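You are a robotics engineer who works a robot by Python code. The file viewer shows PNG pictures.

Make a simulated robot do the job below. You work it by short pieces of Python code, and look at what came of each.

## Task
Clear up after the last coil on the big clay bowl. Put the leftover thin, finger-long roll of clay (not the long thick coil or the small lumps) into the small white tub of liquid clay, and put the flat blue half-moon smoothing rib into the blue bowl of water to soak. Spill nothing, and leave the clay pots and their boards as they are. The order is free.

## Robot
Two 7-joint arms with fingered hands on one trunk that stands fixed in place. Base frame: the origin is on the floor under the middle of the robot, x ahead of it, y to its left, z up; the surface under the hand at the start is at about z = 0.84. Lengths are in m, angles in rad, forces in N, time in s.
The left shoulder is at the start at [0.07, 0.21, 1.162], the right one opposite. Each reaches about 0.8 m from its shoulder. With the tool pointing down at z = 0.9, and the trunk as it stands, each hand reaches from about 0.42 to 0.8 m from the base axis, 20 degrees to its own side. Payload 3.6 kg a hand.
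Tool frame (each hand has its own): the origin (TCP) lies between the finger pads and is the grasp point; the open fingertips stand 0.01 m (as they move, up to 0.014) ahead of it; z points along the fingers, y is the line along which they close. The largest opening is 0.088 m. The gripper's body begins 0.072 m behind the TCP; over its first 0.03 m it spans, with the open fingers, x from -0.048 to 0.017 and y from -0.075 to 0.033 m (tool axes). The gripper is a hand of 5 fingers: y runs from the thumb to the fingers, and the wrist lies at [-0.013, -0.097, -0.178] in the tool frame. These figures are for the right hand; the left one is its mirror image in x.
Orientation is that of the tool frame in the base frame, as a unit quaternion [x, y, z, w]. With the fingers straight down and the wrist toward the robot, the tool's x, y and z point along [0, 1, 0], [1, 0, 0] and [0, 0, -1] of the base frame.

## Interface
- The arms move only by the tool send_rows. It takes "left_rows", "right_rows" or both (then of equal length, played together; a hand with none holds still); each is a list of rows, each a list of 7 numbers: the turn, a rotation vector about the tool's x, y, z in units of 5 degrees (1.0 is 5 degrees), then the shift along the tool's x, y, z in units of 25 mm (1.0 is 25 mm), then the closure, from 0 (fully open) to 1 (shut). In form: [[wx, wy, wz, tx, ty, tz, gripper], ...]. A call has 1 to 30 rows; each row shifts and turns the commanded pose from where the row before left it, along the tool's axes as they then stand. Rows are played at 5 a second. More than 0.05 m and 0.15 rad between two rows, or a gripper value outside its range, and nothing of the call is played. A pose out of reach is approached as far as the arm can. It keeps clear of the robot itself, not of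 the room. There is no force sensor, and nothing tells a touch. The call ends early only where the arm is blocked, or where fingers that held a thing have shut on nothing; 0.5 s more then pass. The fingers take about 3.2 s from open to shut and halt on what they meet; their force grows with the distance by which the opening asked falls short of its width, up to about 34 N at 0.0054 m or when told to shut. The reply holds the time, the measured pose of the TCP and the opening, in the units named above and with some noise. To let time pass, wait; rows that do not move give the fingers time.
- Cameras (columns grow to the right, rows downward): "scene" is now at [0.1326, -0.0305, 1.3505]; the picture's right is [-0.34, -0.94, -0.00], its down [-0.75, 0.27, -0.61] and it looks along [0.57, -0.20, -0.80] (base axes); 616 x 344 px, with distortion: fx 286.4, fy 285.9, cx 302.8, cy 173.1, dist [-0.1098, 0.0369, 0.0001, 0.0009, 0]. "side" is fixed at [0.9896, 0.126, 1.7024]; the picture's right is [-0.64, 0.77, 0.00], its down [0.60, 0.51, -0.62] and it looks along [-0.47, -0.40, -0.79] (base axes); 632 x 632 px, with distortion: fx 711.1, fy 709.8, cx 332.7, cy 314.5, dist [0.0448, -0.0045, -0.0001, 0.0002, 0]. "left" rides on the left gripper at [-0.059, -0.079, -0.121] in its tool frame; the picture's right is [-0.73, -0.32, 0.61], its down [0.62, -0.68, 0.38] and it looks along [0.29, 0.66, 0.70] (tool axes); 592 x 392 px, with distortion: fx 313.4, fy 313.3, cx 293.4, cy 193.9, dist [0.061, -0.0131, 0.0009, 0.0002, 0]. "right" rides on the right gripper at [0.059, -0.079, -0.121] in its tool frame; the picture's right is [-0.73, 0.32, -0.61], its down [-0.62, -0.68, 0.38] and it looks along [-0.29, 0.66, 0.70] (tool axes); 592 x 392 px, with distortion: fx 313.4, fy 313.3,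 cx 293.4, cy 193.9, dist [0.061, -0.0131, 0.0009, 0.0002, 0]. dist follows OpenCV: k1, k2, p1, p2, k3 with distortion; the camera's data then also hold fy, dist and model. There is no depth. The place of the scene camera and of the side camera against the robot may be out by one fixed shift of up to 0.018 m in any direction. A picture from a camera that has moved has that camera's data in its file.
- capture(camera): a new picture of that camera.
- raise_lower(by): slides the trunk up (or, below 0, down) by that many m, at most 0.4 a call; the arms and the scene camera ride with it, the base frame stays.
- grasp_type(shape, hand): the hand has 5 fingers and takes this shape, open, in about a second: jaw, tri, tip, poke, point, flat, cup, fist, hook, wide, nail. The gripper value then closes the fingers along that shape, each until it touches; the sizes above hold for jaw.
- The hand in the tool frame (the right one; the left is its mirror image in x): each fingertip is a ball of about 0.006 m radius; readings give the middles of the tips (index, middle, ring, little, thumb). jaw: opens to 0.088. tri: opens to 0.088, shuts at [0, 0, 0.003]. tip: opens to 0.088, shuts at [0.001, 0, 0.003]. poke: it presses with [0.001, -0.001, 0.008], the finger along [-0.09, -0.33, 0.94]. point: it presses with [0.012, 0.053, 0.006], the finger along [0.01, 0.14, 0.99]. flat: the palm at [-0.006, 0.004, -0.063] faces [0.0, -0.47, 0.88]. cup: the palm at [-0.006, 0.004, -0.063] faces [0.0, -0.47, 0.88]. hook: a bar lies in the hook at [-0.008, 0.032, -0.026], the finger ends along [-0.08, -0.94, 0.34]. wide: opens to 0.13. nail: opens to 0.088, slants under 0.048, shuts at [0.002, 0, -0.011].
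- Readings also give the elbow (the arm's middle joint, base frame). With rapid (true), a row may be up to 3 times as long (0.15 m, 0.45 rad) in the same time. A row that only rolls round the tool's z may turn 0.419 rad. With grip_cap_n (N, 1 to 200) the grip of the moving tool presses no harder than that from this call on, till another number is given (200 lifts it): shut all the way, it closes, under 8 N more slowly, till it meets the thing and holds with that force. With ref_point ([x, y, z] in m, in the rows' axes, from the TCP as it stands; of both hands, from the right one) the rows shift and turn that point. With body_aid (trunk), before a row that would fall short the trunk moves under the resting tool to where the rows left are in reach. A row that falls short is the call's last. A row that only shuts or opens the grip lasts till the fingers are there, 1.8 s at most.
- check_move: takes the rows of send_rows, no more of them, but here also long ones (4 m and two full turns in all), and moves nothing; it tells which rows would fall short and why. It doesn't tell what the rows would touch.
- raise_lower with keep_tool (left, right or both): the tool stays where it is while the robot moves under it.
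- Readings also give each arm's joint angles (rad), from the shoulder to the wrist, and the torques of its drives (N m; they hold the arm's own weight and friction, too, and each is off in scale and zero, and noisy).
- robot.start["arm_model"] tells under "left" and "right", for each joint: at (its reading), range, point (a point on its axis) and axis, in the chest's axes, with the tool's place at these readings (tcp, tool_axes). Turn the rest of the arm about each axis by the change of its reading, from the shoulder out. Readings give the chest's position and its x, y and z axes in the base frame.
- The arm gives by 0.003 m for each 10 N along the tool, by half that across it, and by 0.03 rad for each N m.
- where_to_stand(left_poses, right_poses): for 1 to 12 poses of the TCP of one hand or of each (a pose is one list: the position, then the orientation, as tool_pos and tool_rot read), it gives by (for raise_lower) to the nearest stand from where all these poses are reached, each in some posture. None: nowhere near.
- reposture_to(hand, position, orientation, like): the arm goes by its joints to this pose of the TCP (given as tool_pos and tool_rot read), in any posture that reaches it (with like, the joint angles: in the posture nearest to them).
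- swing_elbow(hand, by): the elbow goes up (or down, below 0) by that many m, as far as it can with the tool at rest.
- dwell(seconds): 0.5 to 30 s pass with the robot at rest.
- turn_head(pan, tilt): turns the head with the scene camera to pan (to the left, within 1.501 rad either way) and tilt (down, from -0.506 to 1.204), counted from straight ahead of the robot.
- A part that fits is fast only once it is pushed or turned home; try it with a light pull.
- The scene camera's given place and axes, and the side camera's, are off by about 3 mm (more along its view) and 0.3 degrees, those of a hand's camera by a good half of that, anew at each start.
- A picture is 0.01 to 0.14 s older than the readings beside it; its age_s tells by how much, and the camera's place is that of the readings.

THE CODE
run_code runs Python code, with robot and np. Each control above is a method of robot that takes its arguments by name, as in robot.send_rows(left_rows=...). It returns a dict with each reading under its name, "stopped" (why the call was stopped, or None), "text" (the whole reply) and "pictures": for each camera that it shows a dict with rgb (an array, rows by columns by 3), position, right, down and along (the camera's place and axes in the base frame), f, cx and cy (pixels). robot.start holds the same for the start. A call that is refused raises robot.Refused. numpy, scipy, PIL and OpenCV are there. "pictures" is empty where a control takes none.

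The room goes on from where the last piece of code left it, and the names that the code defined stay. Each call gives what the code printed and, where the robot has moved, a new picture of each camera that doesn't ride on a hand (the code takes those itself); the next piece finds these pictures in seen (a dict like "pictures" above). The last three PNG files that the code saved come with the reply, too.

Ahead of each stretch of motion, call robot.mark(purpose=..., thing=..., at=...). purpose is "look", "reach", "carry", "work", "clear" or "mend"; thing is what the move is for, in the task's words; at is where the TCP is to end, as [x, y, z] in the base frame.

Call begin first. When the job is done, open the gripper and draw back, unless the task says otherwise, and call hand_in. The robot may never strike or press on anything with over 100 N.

Request:
begin()

```text
The code runs in /workdir/runs/start0.
time_s: 0.0
left_tool_pos: [0.4604, 0.0208, 1.2009]
left_tool_rot: [0.707, 0.708, 0.0, 0.0]
left_width: 0.0875
left_shape: jaw
left_fingertips: [[-0.0053, 0.0483, 0.0017], [0.0088, 0.0498, 0.0034], [0.0231, 0.0503, -0.0007], [0.0357, 0.0481, -0.0149], [0.0002, -0.0499, 0.0018]]
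left_joint angles: [2.379, 0.433, -1.765, 1.859, 1.677, -1.41, 1.403]
left_joint torques: [9.98, 0.92, 4.83, -3.96, -0.58, 0.12, 0.01]
left_elbow: [0.2762, 0.3128, 1.3691]
right_tool_pos: [0.3746, -0.4194, 1.1707]
right_tool_rot: [0.707, 0.707, 0.0, -0.002]
right_width: 0.0876
right_shape: jaw
right_fingertips: [[0.0046, 0.0499, 0.0021], [-0.0079, 0.0501, 0.0032], [-0.0228, 0.0494, 0.0001], [-0.0365, 0.0481, -0.0165], [-0.0001, -0.0502, 0.001]]
right_joint angles: [0.689, 2.15, -0.372, 2.07, 1.99, -1.052, 0.264]
right_joint torques: [2.24, 8.42, 5.08, -2.79, -0.1, 0.47, 0.04]
right_elbow: [-0.0107, -0.4739, 1.3021]
trunk travel left (down, up): [-0.698, 0.242]
chest position: [0.0022, -0.0016, 1.162]
chest axes: [[1.0, 0.0, -0.0017], [0.0, 1.0, 0.0012], [0.0017, -0.0012, 1.0]]
head pan, tilt: [-0.344, 0.918]
at 0 s; pictures: scene, side
```

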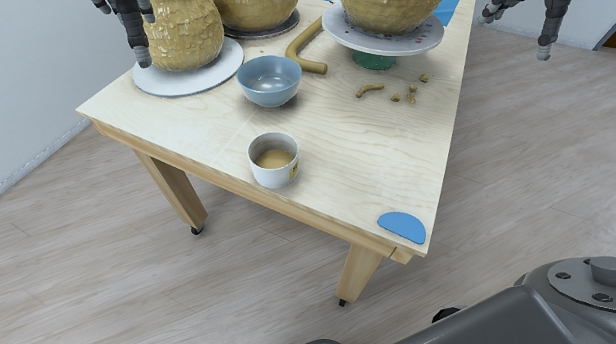

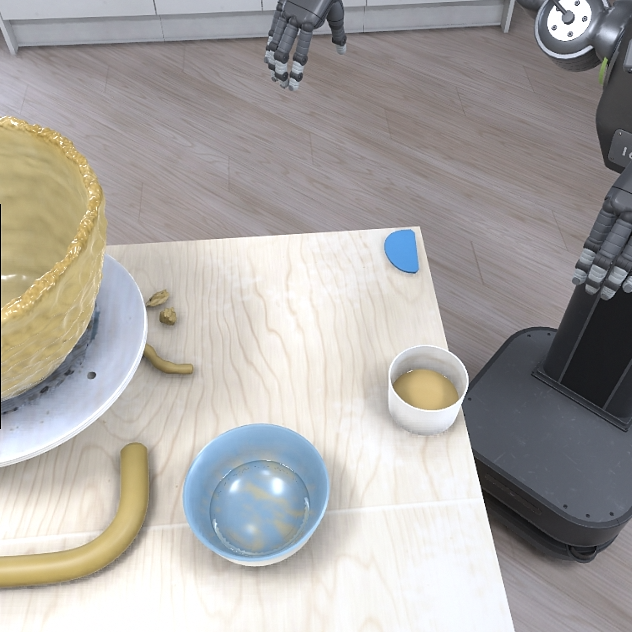

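```python
import cv2, numpy as np
from PIL import Image
st=robot.start
print({k:(v if k not in('pictures','text') else None) for k,v in st.items()})
for n,p in st['pictures'].items():
    print(n,{k:v for k,v in p.items() if k!='rgb'})
def save(img,name,scale=1,box=None):
    im=Image.fromarray(np.asarray(img,dtype=np.uint8))
    if box: im=im.crop(box)
    im=im.resize((int(im.width*scale),int(im.height*scale)),Image.BICUBIC)
    im.save(name)
save(st['pictures']['scene']['rgb'],'scene.png',2.5)
save(st['pictures']['side']['rgb'],'side.png',2)
```

```text
{'stopped': None, 'text': None, 'time_s': 0.0, 'left_tool_pos': [0.4604, 0.0208, 1.2009], 'left_tool_rot': [0.707, 0.708, 0.0, 0.0], 'left_width': 0.0875, 'left_shape': 'jaw', 'left_fingertips': [[-0.0053, 0.0483, 0.0017], [0.0088, 0.0498, 0.0034], [0.0231, 0.0503, -0.0007], [0.0357, 0.0481, -0.0149], [0.0002, -0.0499, 0.0018]], 'left_joint angles': [2.379, 0.433, -1.765, 1.859, 1.677, -1.41, 1.403], 'left_joint torques': [9.98, 0.92, 4.83, -3.96, -0.58, 0.12, 0.01], 'left_elbow': [0.2762, 0.3128, 1.3691], 'right_tool_pos': [0.3746, -0.4194, 1.1707], 'right_tool_rot': [0.707, 0.707, 0.0, -0.002], 'right_width': 0.0876, 'right_shape': 'jaw', 'right_fingertips': [[0.0046, 0.0499, 0.0021], [-0.0079, 0.0501, 0.0032], [-0.0228, 0.0494, 0.0001], [-0.0365, 0.0481, -0.0165], [-0.0001, -0.0502, 0.001]], 'right_joint angles': [0.689, 2.15, -0.372, 2.07, 1.99, -1.052, 0.264], 'right_joint torques': [2.24, 8.42, 5.08, -2.79, -0.1, 0.47, 0.04], 'right_elbow': [-0.0107, -0.4739, 1.3021], 'trunk travel left (down, up)': [-0.698, 0.242], 'chest position': [0.0022, -0.0016, 1.162], 'chest axes': [[1.0, 0.0, -0.0017], [0.0, 1.0, 0.0012], [0.0017, -0.0012, 1.0]], 'head pan, tilt': [-0.344, 0.918], 'pictures': None, 'arm_model': {'left':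 {'at': [2.37923, 0.43337, -1.76418, 1.85912, 1.67744, -1.41058, 1.40412], 'range': [[-1.15192, 2.96706], [-0.40143, 2.56563], [-2.56563, 2.56563], [0.03491, 2.51327], [-2.86234, 2.86234], [-1.41372, 1.41372], [-3.00197, 3.00197]], 'point': [[0.0681, 0.1438, 0.0001], [0.0681, 0.2117, 0.0], [0.1256, 0.2504, 0.0605], [0.2723, 0.3149, 0.2064], [0.3145, 0.2285, 0.2236], [0.3597, 0.0358, 0.2184], [0.3929, 0.0357, 0.1745]], 'axis': [[0.0, -1.0, 0.0012], [-0.7244, 0.0008, 0.6894], [-0.6257, -0.4207, -0.6569], [0.6552, 0.1735, -0.7353], [-0.228, 0.9733, 0.0266], [-0.7859, -0.1678, -0.5952], [-0.6038, 0.0007, 0.7971]], 'slides': [False, False, False, False, False, False, False], 'tcp': [0.457, 0.023, 0.0408], 'tool_axes': [[-0.0011, 1.0, -0.0017], [1.0, 0.0011, 0.0025], [0.0025, -0.0017, -1.0]]}, 'right': {'at': [0.68888, 2.15094, -0.37263, 2.07066, 1.98968, -1.05296, 0.26302], 'range': [[-1.15192, 2.96706], [-0.40143, 2.56563], [-2.56563, 2.56563], [0.03491, 2.51327], [-2.86234, 2.86234], [-1.41372, 1.41372], [-3.00197, 3.00197]], 'point': [[0.0681, -0.1409, 0.0004], [0.0681, -0.2089, 0.0005], [0.0359, -0.2858, 0.0395], [-0.0125, -0.4711, 0.1409], [0.0815, -0.4742, 0.1671], [0.2731, -0.4294, 0.1893], [0.3063, -0.4295, 0.1454]], 'axis': [[0.0, -1.0, 0.0012], [-0.7709, -0.0008, -0.6369], [-0.3491, -0.8359, 0.4236], [-0.2155, 0.5115, 0.8318], [0.9677, 0.2259, 0.1118], [0.2071, -0.9654, 0.1584], [0.6039, -0.0013, -0.7971]], 'slides': [False, False, False, False, False, False, False], 'tcp': [0.3705, -0.4171, 0.0117], 'tool_axes': [[0.0001, 1.0, -0.0015], [1.0, -0.0001, 0.0026], [0.0026, -0.0015, -1.0]]}}}
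scene {'position': array([ 0.1326, -0.0305,  1.3505]), 'right': array([-3.377e-01, -9.413e-01, -6.000e-04]), 'down': array([-0.7492,  0.2692, -0.6051]), 'along': array([ 0.5697, -0.2039, -0.7961]), 'f': 286.4, 'cx': 302.8, 'cy': 173.1, 'fy': 285.9, 'dist': array([-1.098e-01,  3.690e-02,  1.000e-04,  9.000e-04,  0.000e+00]), 'model': 'radial', 'age_s': 0.045}
right {'position': array([ 0.2961, -0.3584,  1.2935]), 'right': array([ 0.3226, -0.7264,  0.6069]), 'down': array([-0.682, -0.623, -0.383]), 'along': array([ 0.6563, -0.2903, -0.6964]), 'f': 313.4, 'cx': 293.4, 'cy': 193.9, 'fy': 313.3, 'dist': array([ 0.061 , -0.0131,  0.0009,  0.0002,  0.    ]), 'model': 'radial', 'age_s': 0.042}
left {'position': array([ 0.383 , -0.0398,  1.3231]), 'right': array([-0.3209, -0.7259, -0.6084]), 'down': array([-0.6832,  0.6224, -0.3821]), 'along': array([ 0.656 ,  0.293 , -0.6956]), 'f': 313.4, 'cx': 293.4, 'cy': 193.9, 'fy': 313.3, 'dist': array([ 0.061 , -0.0131,  0.0009,  0.0002,  0.    ]), 'model': 'radial', 'age_s': 0.027}
side {'position': array([0.9896, 0.126 , 1.7024]), 'right': array([-0.6425,  0.7663,  0.    ]), 'down': array([ 0.604 ,  0.5064, -0.6154]), 'along': array([-0.4716, -0.3954, -0.7882]), 'f': 711.1, 'cx': 332.7, 'cy': 314.5, 'fy': 709.8, 'dist': array([ 0.0448, -0.0045, -0.0001,  0.0002,  0.    ]), 'model': 'radial', 'age_s': 0.047}
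at 0 s; pictures: scene.png, side.png
```

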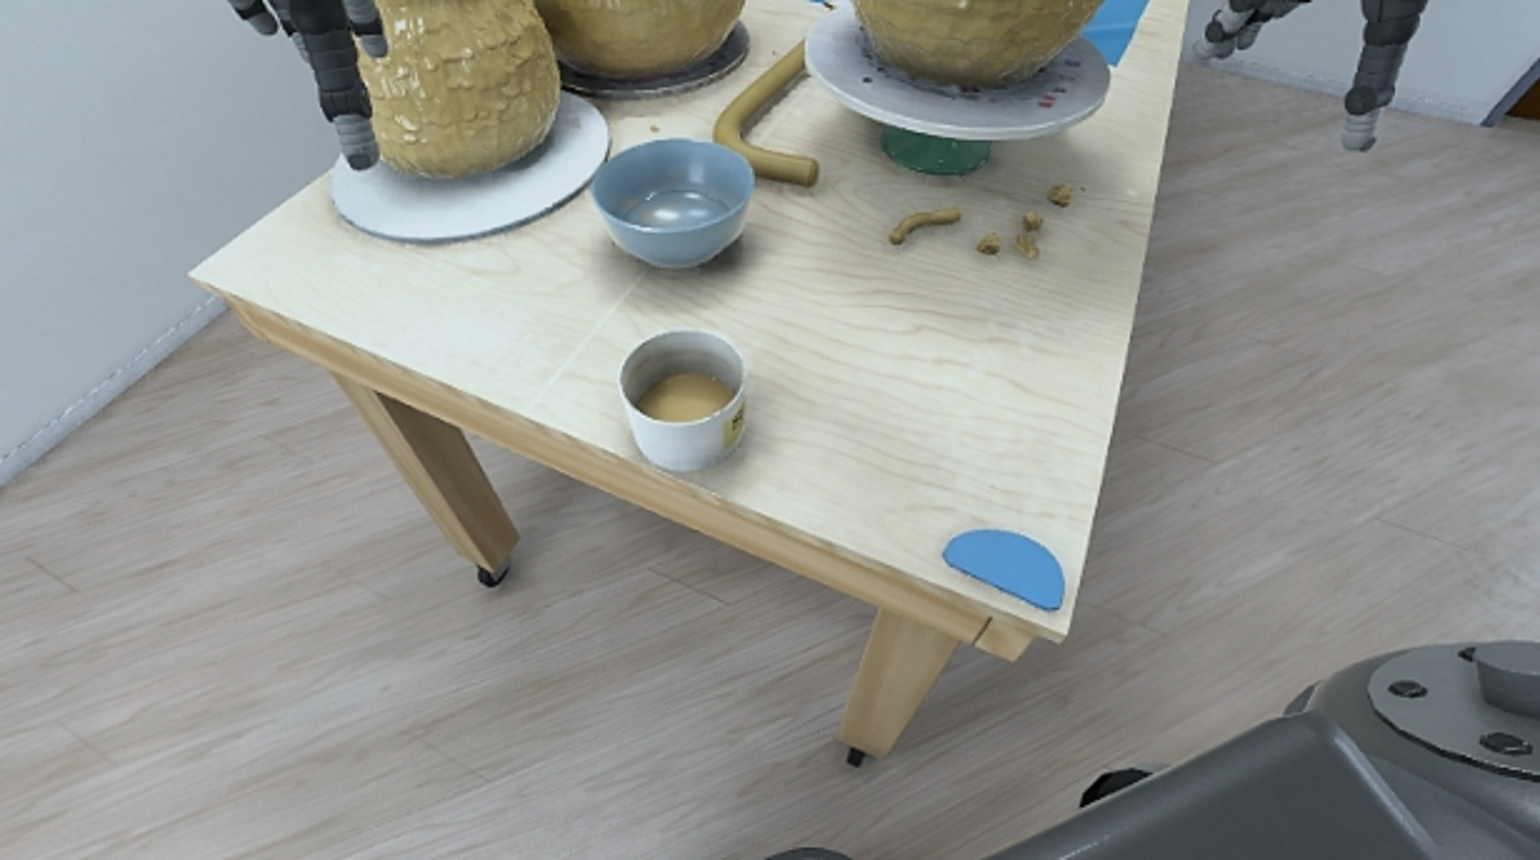

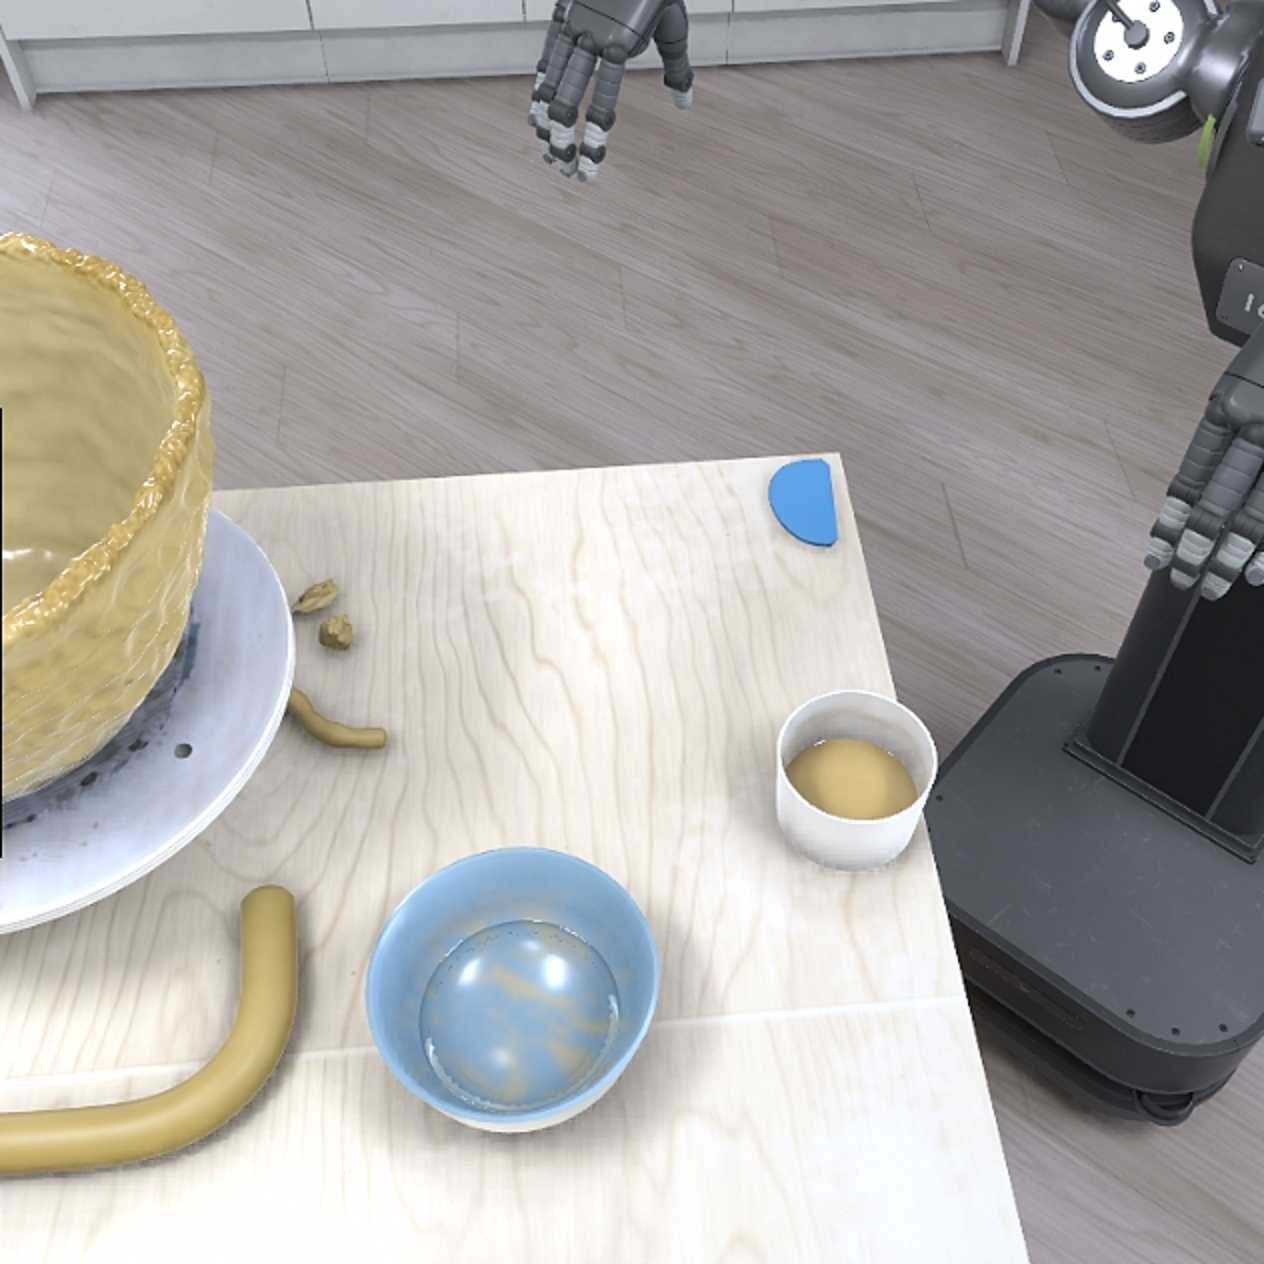

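```python
P0=st['pictures']
save(P0['right']['rgb'],'right.png',2)
save(P0['left']['rgb'],'left.png',2)
def ray(p,u,v):
    K=np.array([[p['f'],0,p['cx']],[0,p.get('fy',p['f']),p['cy']],[0,0,1]])
    n=cv2.undistortPointsIter(np.array([[[u,v]]],float),K,np.array(p['dist'],float),None,None,(3,100,1e-9))[0,0]
    d=np.array(p['along'])+n[0]*np.array(p['right'])+n[1]*np.array(p['down'])
    return np.array(p['position']),d/np.linalg.norm(d)
def onz(p,u,v,z):
    o,d=ray(p,u,v); return o+d*(z-o[2])/d[2]
def proj(p,X):
    X=np.atleast_2d(X)-p['position']
    C=np.stack([X@p['right'],X@p['down'],X@p['along']],1)
    K=np.array([[p['f'],0,p['cx']],[0,p.get('fy',p['f']),p['cy']],[0,0,1]])
    return cv2.projectPoints(C,np.zeros(3),np.zeros(3),K,np.array(p['dist'],float))[0][:,0]
def tri(*obs):
    A=np.zeros((3,3));b=np.zeros(3);rs=[]
    for p,u,v in obs:
        o,d=ray(p,u,v);M=np.eye(3)-np.outer(d,d);A+=M;b+=M@o;rs.append((o,M))
    X=np.linalg.solve(A,b)
    return X,[np.linalg.norm(M@(X-o)) for o,M in rs]
np.set_printoptions(precision=4,suppress=True)
sc,sd=P0['scene'],P0['side']
def S(u,v): return (sc,(u+.5)/2.5-.5,(v+.5)/2.5-.5)
def D(u,v): return (sd,(u+.5)/2-.5,(v+.5)/2-.5)
print('corner',tri(S(1068,634),D(839,453)))
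print('rib a',tri(S(1058,609),D(826,460)))
print('rib b',tri(S(944,560),D(835,543)))
print('roll end',tri(S(896,239),D(384,738)))
print('coil end',tri(S(815,172),D(268,893)))
print('lump',tri(S(989,243),D(336,632)))
print('tub rim ctr',tri(S(684,376),D(856,755)))
print('bowl rim ctr',tri(S(674,184),D(513,984)))
```

```text
corner (array([ 0.2382, -0.3134,  0.8463]), [np.float64(0.00023351605272720833), np.float64(0.0002335160527270855)])
rib a (array([ 0.2567, -0.3142,  0.8519]), [np.float64(0.0003376759676895807), np.float64(0.00033767596768965086)])
rib b (array([ 0.3251, -0.2545,  0.849 ]), [np.float64(0.000477347392091506), np.float64(0.0004773473920914915)])
roll end (array([ 0.6874, -0.39  ,  0.8578]), [np.float64(0.001578493513418661), np.float64(0.0015784935134186462)])
coil end (array([ 0.8224, -0.3498,  0.8701]), [np.float64(0.0002870752392466087), np.float64(0.00028707523924662633)])
lump (array([ 0.646 , -0.4848,  0.8602]), [np.float64(0.0004965217957673949), np.float64(0.0004965217957675114)])
tub rim ctr (array([ 0.5192, -0.1055,  0.9161]), [np.float64(0.0003117162041433145), np.float64(0.0003117162041432026)])
bowl rim ctr (array([ 0.7797, -0.1677,  0.92  ]), [np.float64(0.00146704136906009), np.float64(0.0014670413690600359)])
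at 0 s; pictures: right.png, left.png
```

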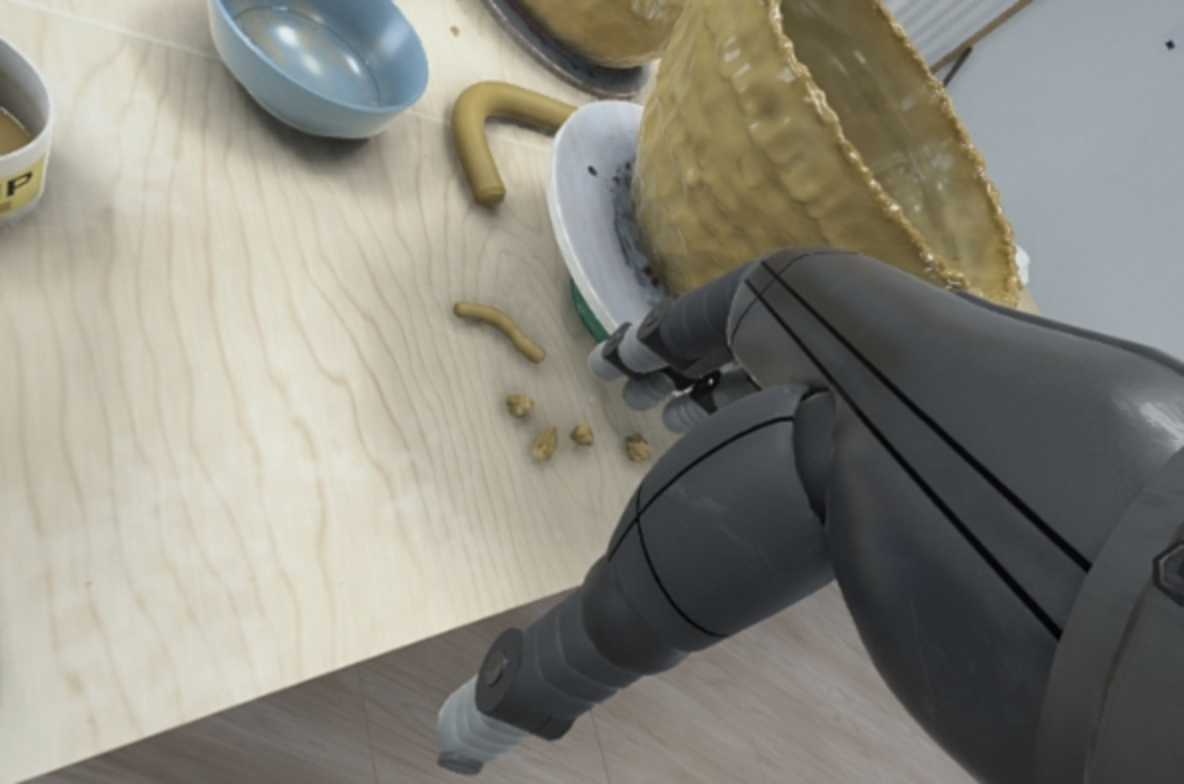

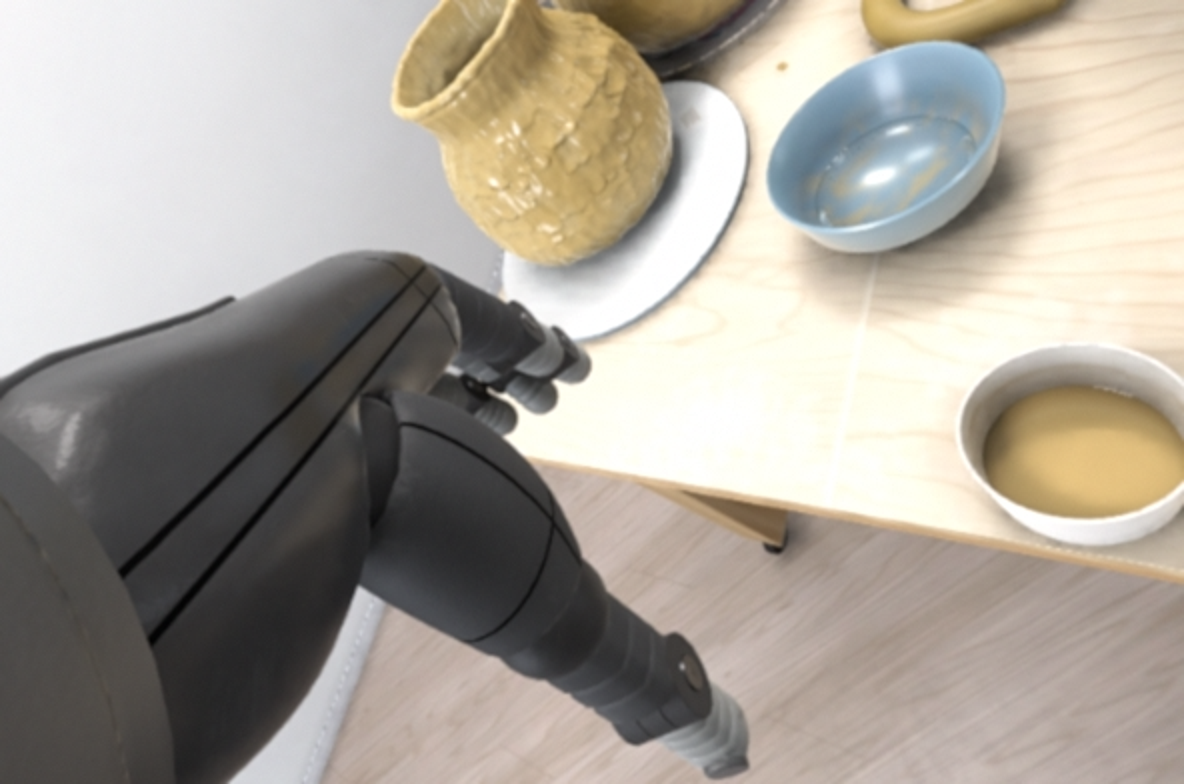

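```python
def avgcap(cam,n=6):
    ps=[robot.capture(camera=cam)['pictures'][cam] for i in range(n)]
    p=dict(ps[-1]); p['rgb']=np.mean([q['rgb'].astype(float) for q in ps],0).round().astype(np.uint8)
    for k in('position','right','down','along'): p[k]=np.mean([q[k] for q in ps],0)
    return p
A={c:avgcap(c) for c in('scene','side','left','right')}
from PIL import ImageDraw
def crop(p,box,s,pts=(),step=10):
    im=Image.fromarray(p['rgb']).crop(box); im=im.resize((im.width*s,im.height*s),Image.BICUBIC)
    d=ImageDraw.Draw(im)
    for u in range((box[0]//step+1)*step,box[2],step):
        x=(u-box[0]+.5)*s; d.line([x,0,x,8],fill=(255,0,0)); d.text((x+2,8),str(u),fill=(255,0,0))
    for v in range((box[1]//step+1)*step,box[3],step):
        y=(v-box[1]+.5)*s; d.line([0,y,8,y],fill=(255,0,0)); d.text((10,y-4),str(v),fill=(255,0,0))
    for u,v in pts:
        x=(u-box[0]+.5)*s;y=(v-box[1]+.5)*s; d.ellipse([x-2,y-2,x+2,y+2],fill=(255,0,0))
    return im
def montage(ims,name,cols=2):
    w=max(i.width for i in ims);h=max(i.height for i in ims);rows=(len(ims)+cols-1)//cols
    M=Image.new('RGB',(w*cols,h*rows))
    for k,i in enumerate(ims): M.paste(i,((k%cols)*w,(k//cols)*h))
    M.save(name)
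montage([crop(A['scene'],(365,195,445,265),9),crop(A['side'],(365,215,445,285),9)],'a.png')
montage([crop(A['scene'],(350,60,440,120),8),crop(A['side'],(130,280,220,390),6),crop(A['right'],(215,135,335,245),6)],'b.png')
for c in A: print(c,A[c]['position'],A[c]['along'])
```

```text
scene [ 0.1326 -0.0305  1.3505] [ 0.5697 -0.2039 -0.7961]
side [0.9896 0.126  1.7024] [-0.4716 -0.3954 -0.7882]
left [ 0.383  -0.0398  1.3231] [ 0.656   0.293  -0.6956]
right [ 0.2961 -0.3584  1.2935] [ 0.6563 -0.2903 -0.6964]
at 0 s; pictures: a.png, b.png
```

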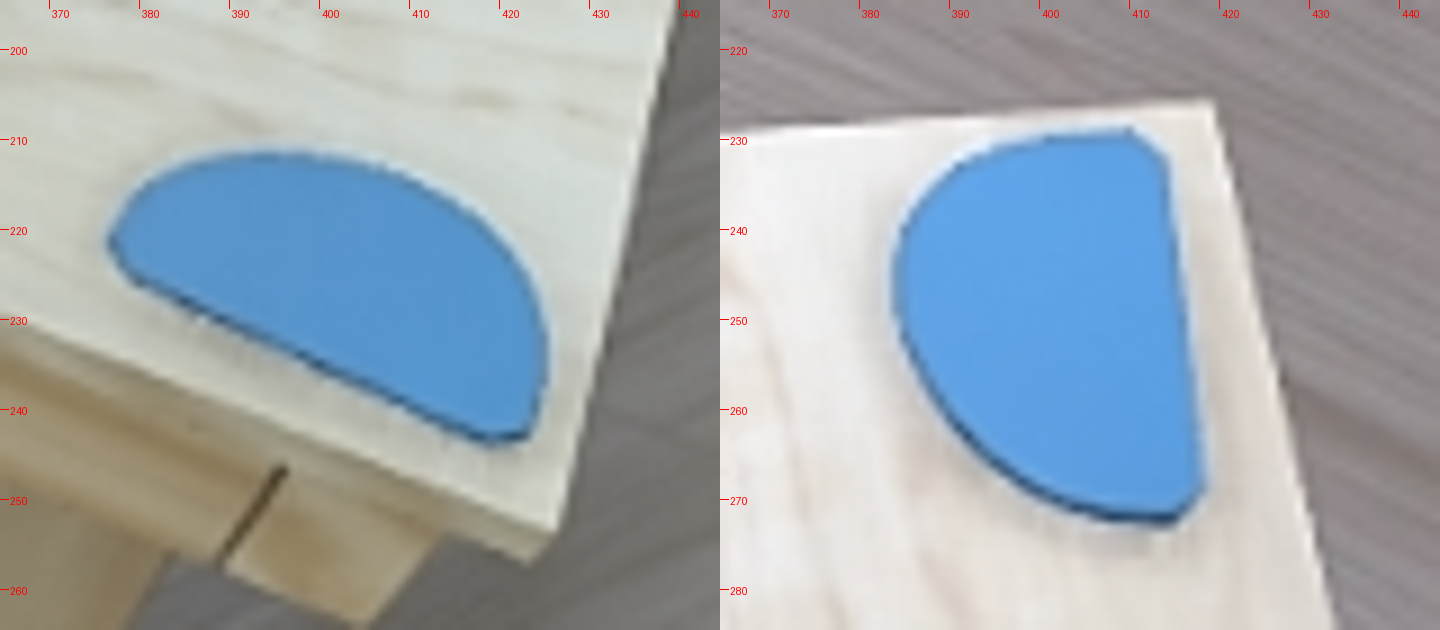

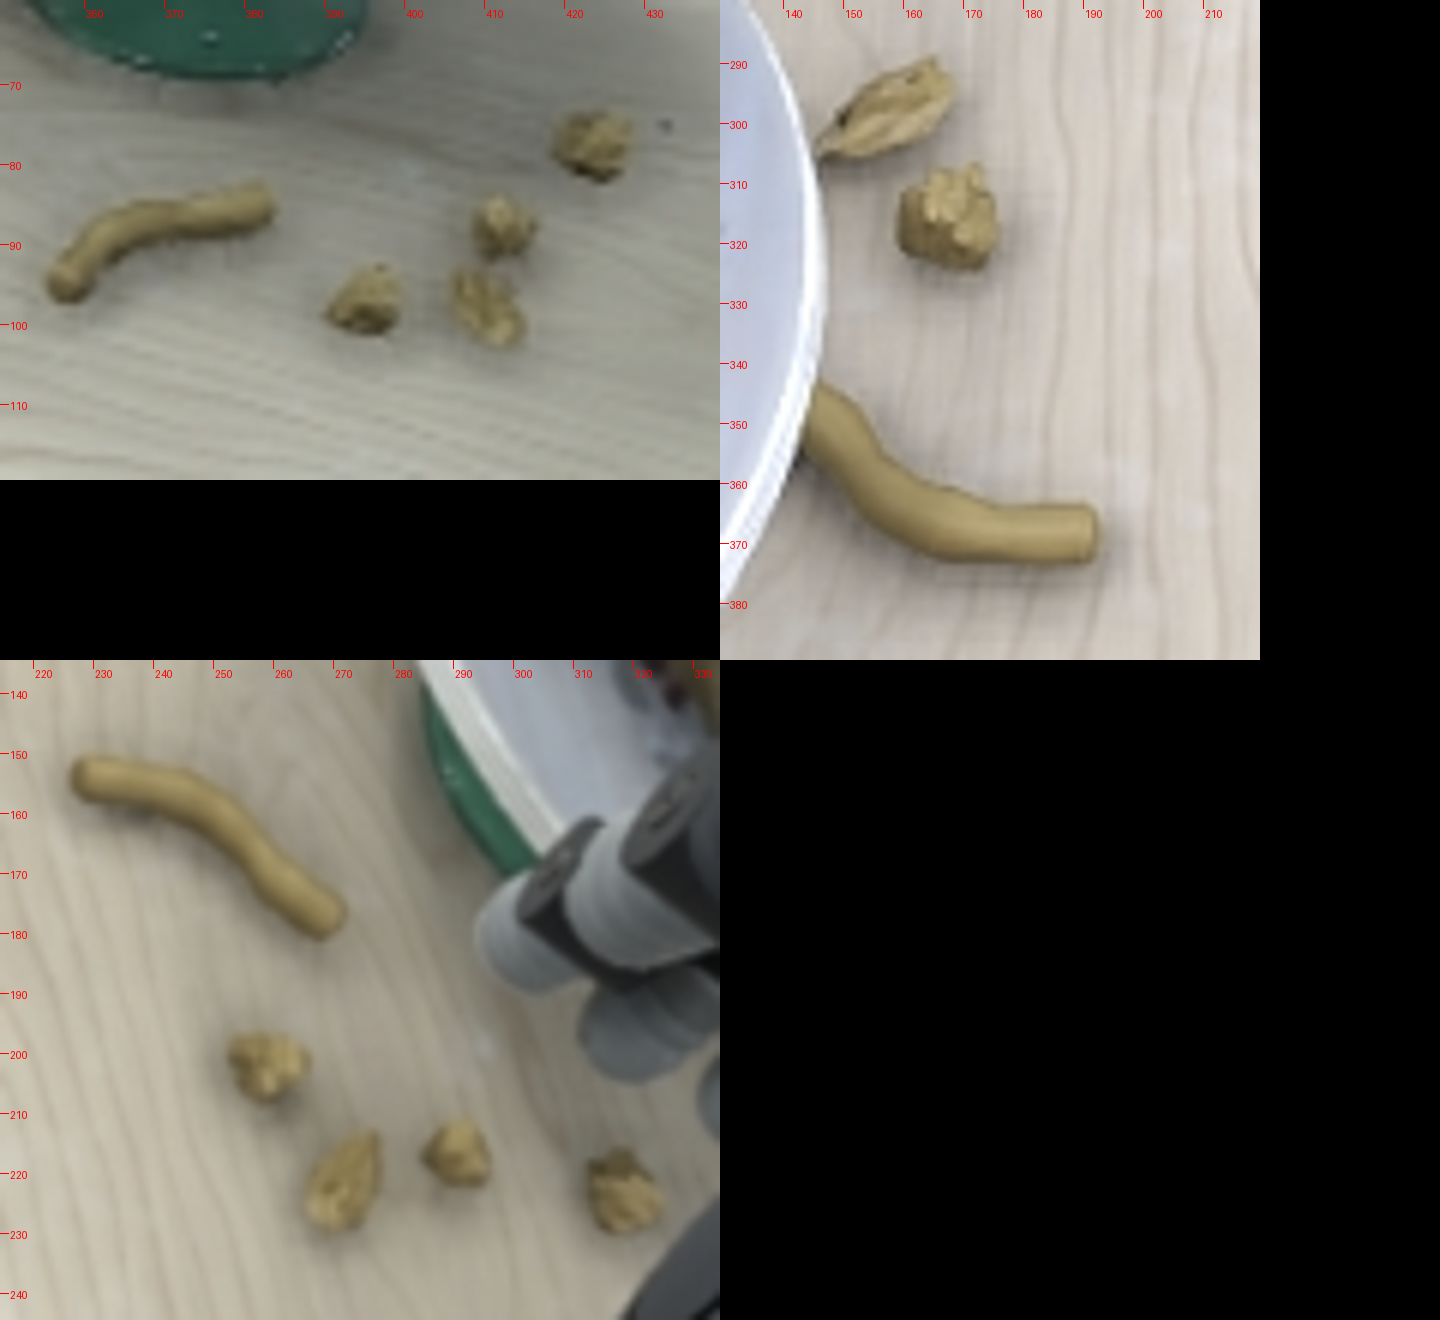

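```python
from scipy.spatial.transform import Rotation as Rot
def tips(r,h):
    return np.array(r[h+'_tool_pos'])+Rot.from_quat(r[h+'_tool_rot']).apply(np.array(r[h+'_fingertips']))
TL,TR=tips(st,'left'),tips(st,'right')
sc,sd,cl,cr=A['scene'],A['side'],A['left'],A['right']
print(proj(sd,TR),proj(sd,TL),proj(sc,TR),proj(sc,TL),proj(cr,TR),proj(cl,TL))
montage([crop(sd,(255,20,365,110),6,proj(sd,TR)),crop(sd,(552,230,632,320),6,proj(sd,TL)),crop(sc,(465,0,575,80),6,proj(sc,TR)),crop(sc,(80,0,180,80),6,proj(sc,TL))],'a.png')
montage([crop(sc,(230,35,340,115),6),crop(cl,(370,0,510,130),5),crop(cr,(95,0,260,110),4),crop(sd,(110,410,340,590),3,step=20)],'b.png')
```

```text
[[292.0226  87.6997]
 [284.6295  84.7647]
 [276.1975  77.9299]
 [268.0164  61.7569]
 [339.7882  50.9424]] [[573.1369 275.2214]
 [585.6889 284.7006]
 [601.0608 289.743 ]
 [620.1177 284.9852]
 [626.6087 220.6613]] [[484.8105  26.974 ]
 [490.8137  26.6533]
 [499.7954  23.6012]
 [513.5609  11.3535]
 [544.3159  62.0193]] [[160.8081  24.9407]
 [149.402   28.1149]
 [135.7935  26.9829]
 [119.0707  17.7869]
 [157.4398  68.1625]] [[304.2616 186.3131]
 [317.7928 199.6747]
 [337.7703 213.5257]
 [373.2061 219.6952]
 [237.223  366.4698]] [[284.6684 186.986 ]
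 [269.0802 201.0107]
 [248.0524 212.3647]
 [217.0571 219.8611]
 [352.406  367.7272]]
at 0 s; pictures: a.png, b.png
```

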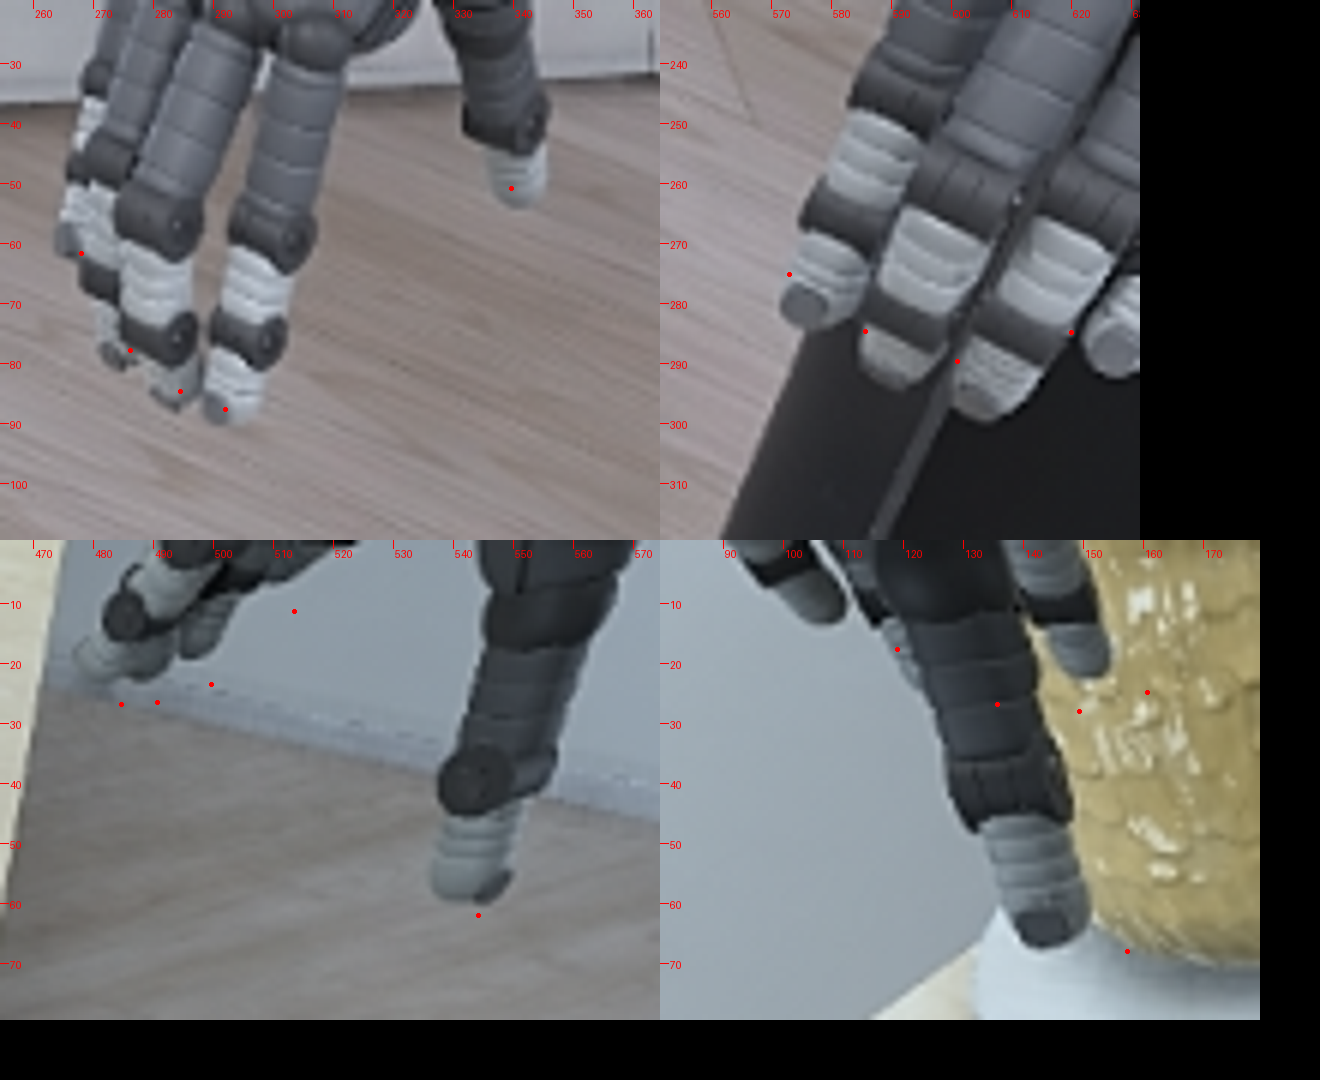

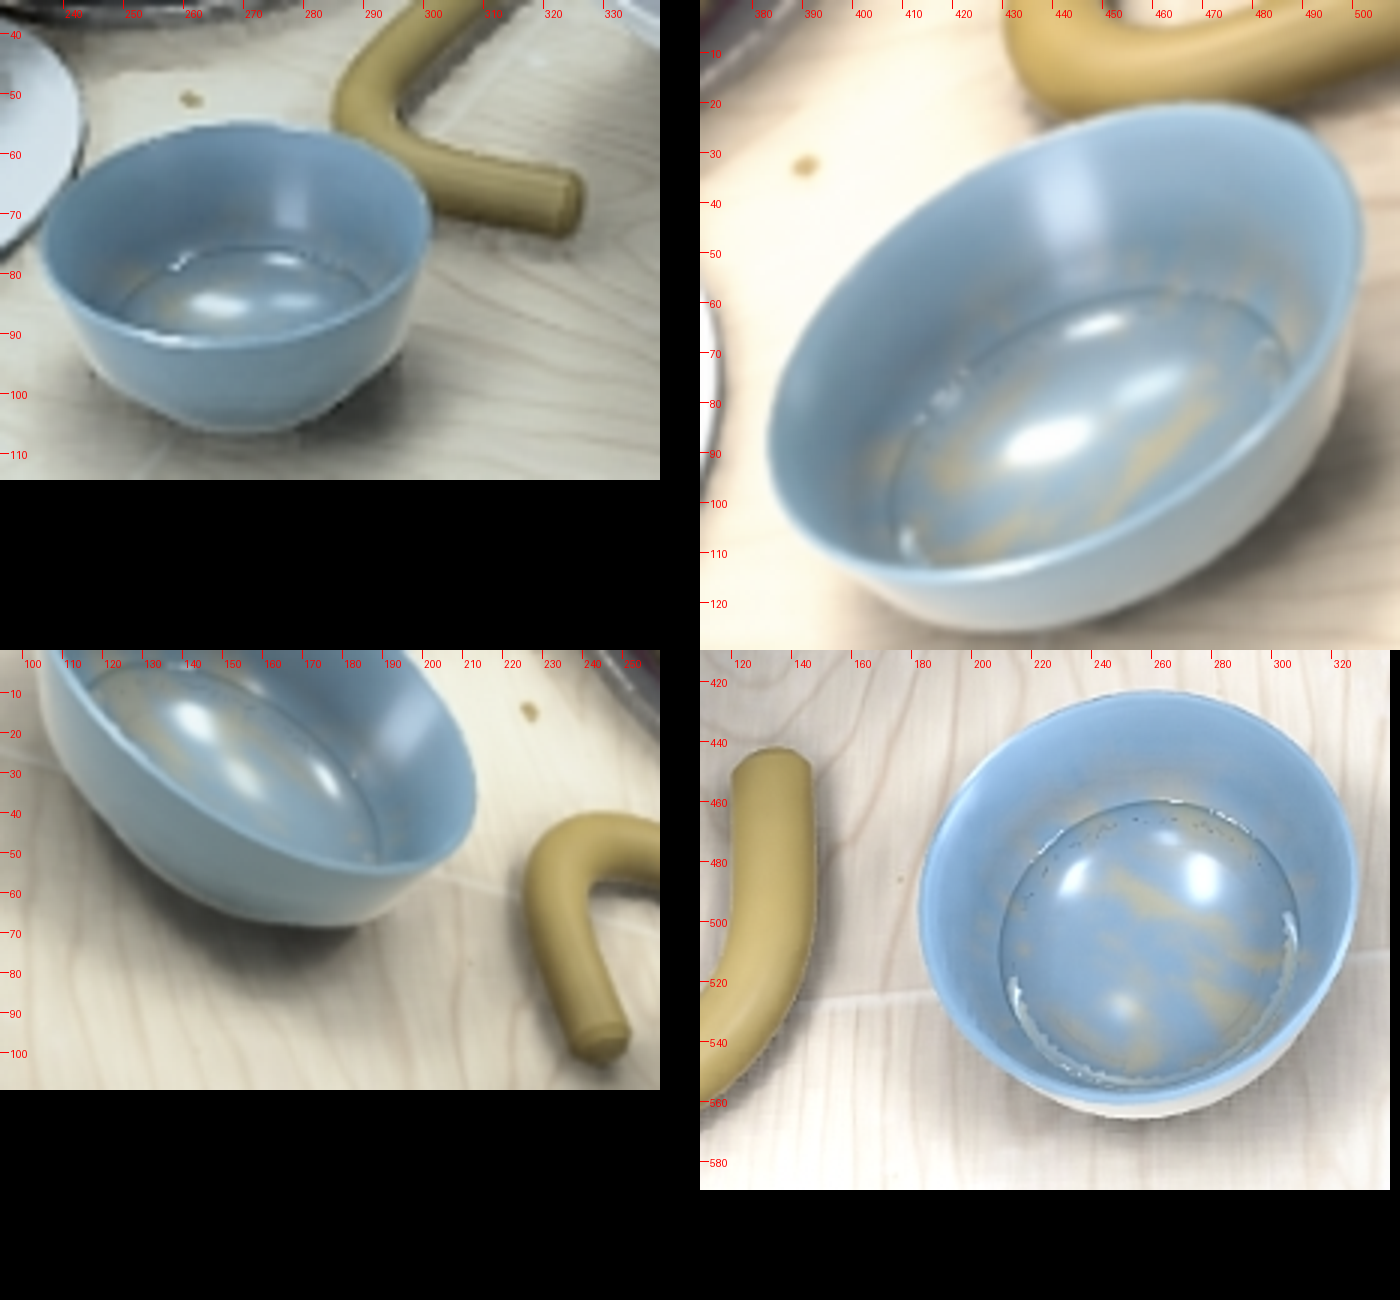

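```python
montage([crop(sc,(235,120,315,200),8),crop(cl,(470,160,592,290),5),crop(sd,(375,335,485,445),6),crop(cr,(0,0,80,130),5)],'a.png')
montage([crop(cr,(280,150,370,230),7,proj(cr,TR)),crop(cr,(200,312,290,392),7,proj(cr,TR)),crop(cl,(220,150,310,230),7,proj(cl,TL)),crop(cl,(310,312,400,392),7,proj(cl,TL))],'b.png')
montage([crop(sc,(310,0,470,80),5),crop(cr,(260,0,530,200),3,step=20),crop(sd,(0,100,200,480),2,step=20)],'c.png')
```

```text
at 0 s; pictures: a.png, b.png, c.png
```

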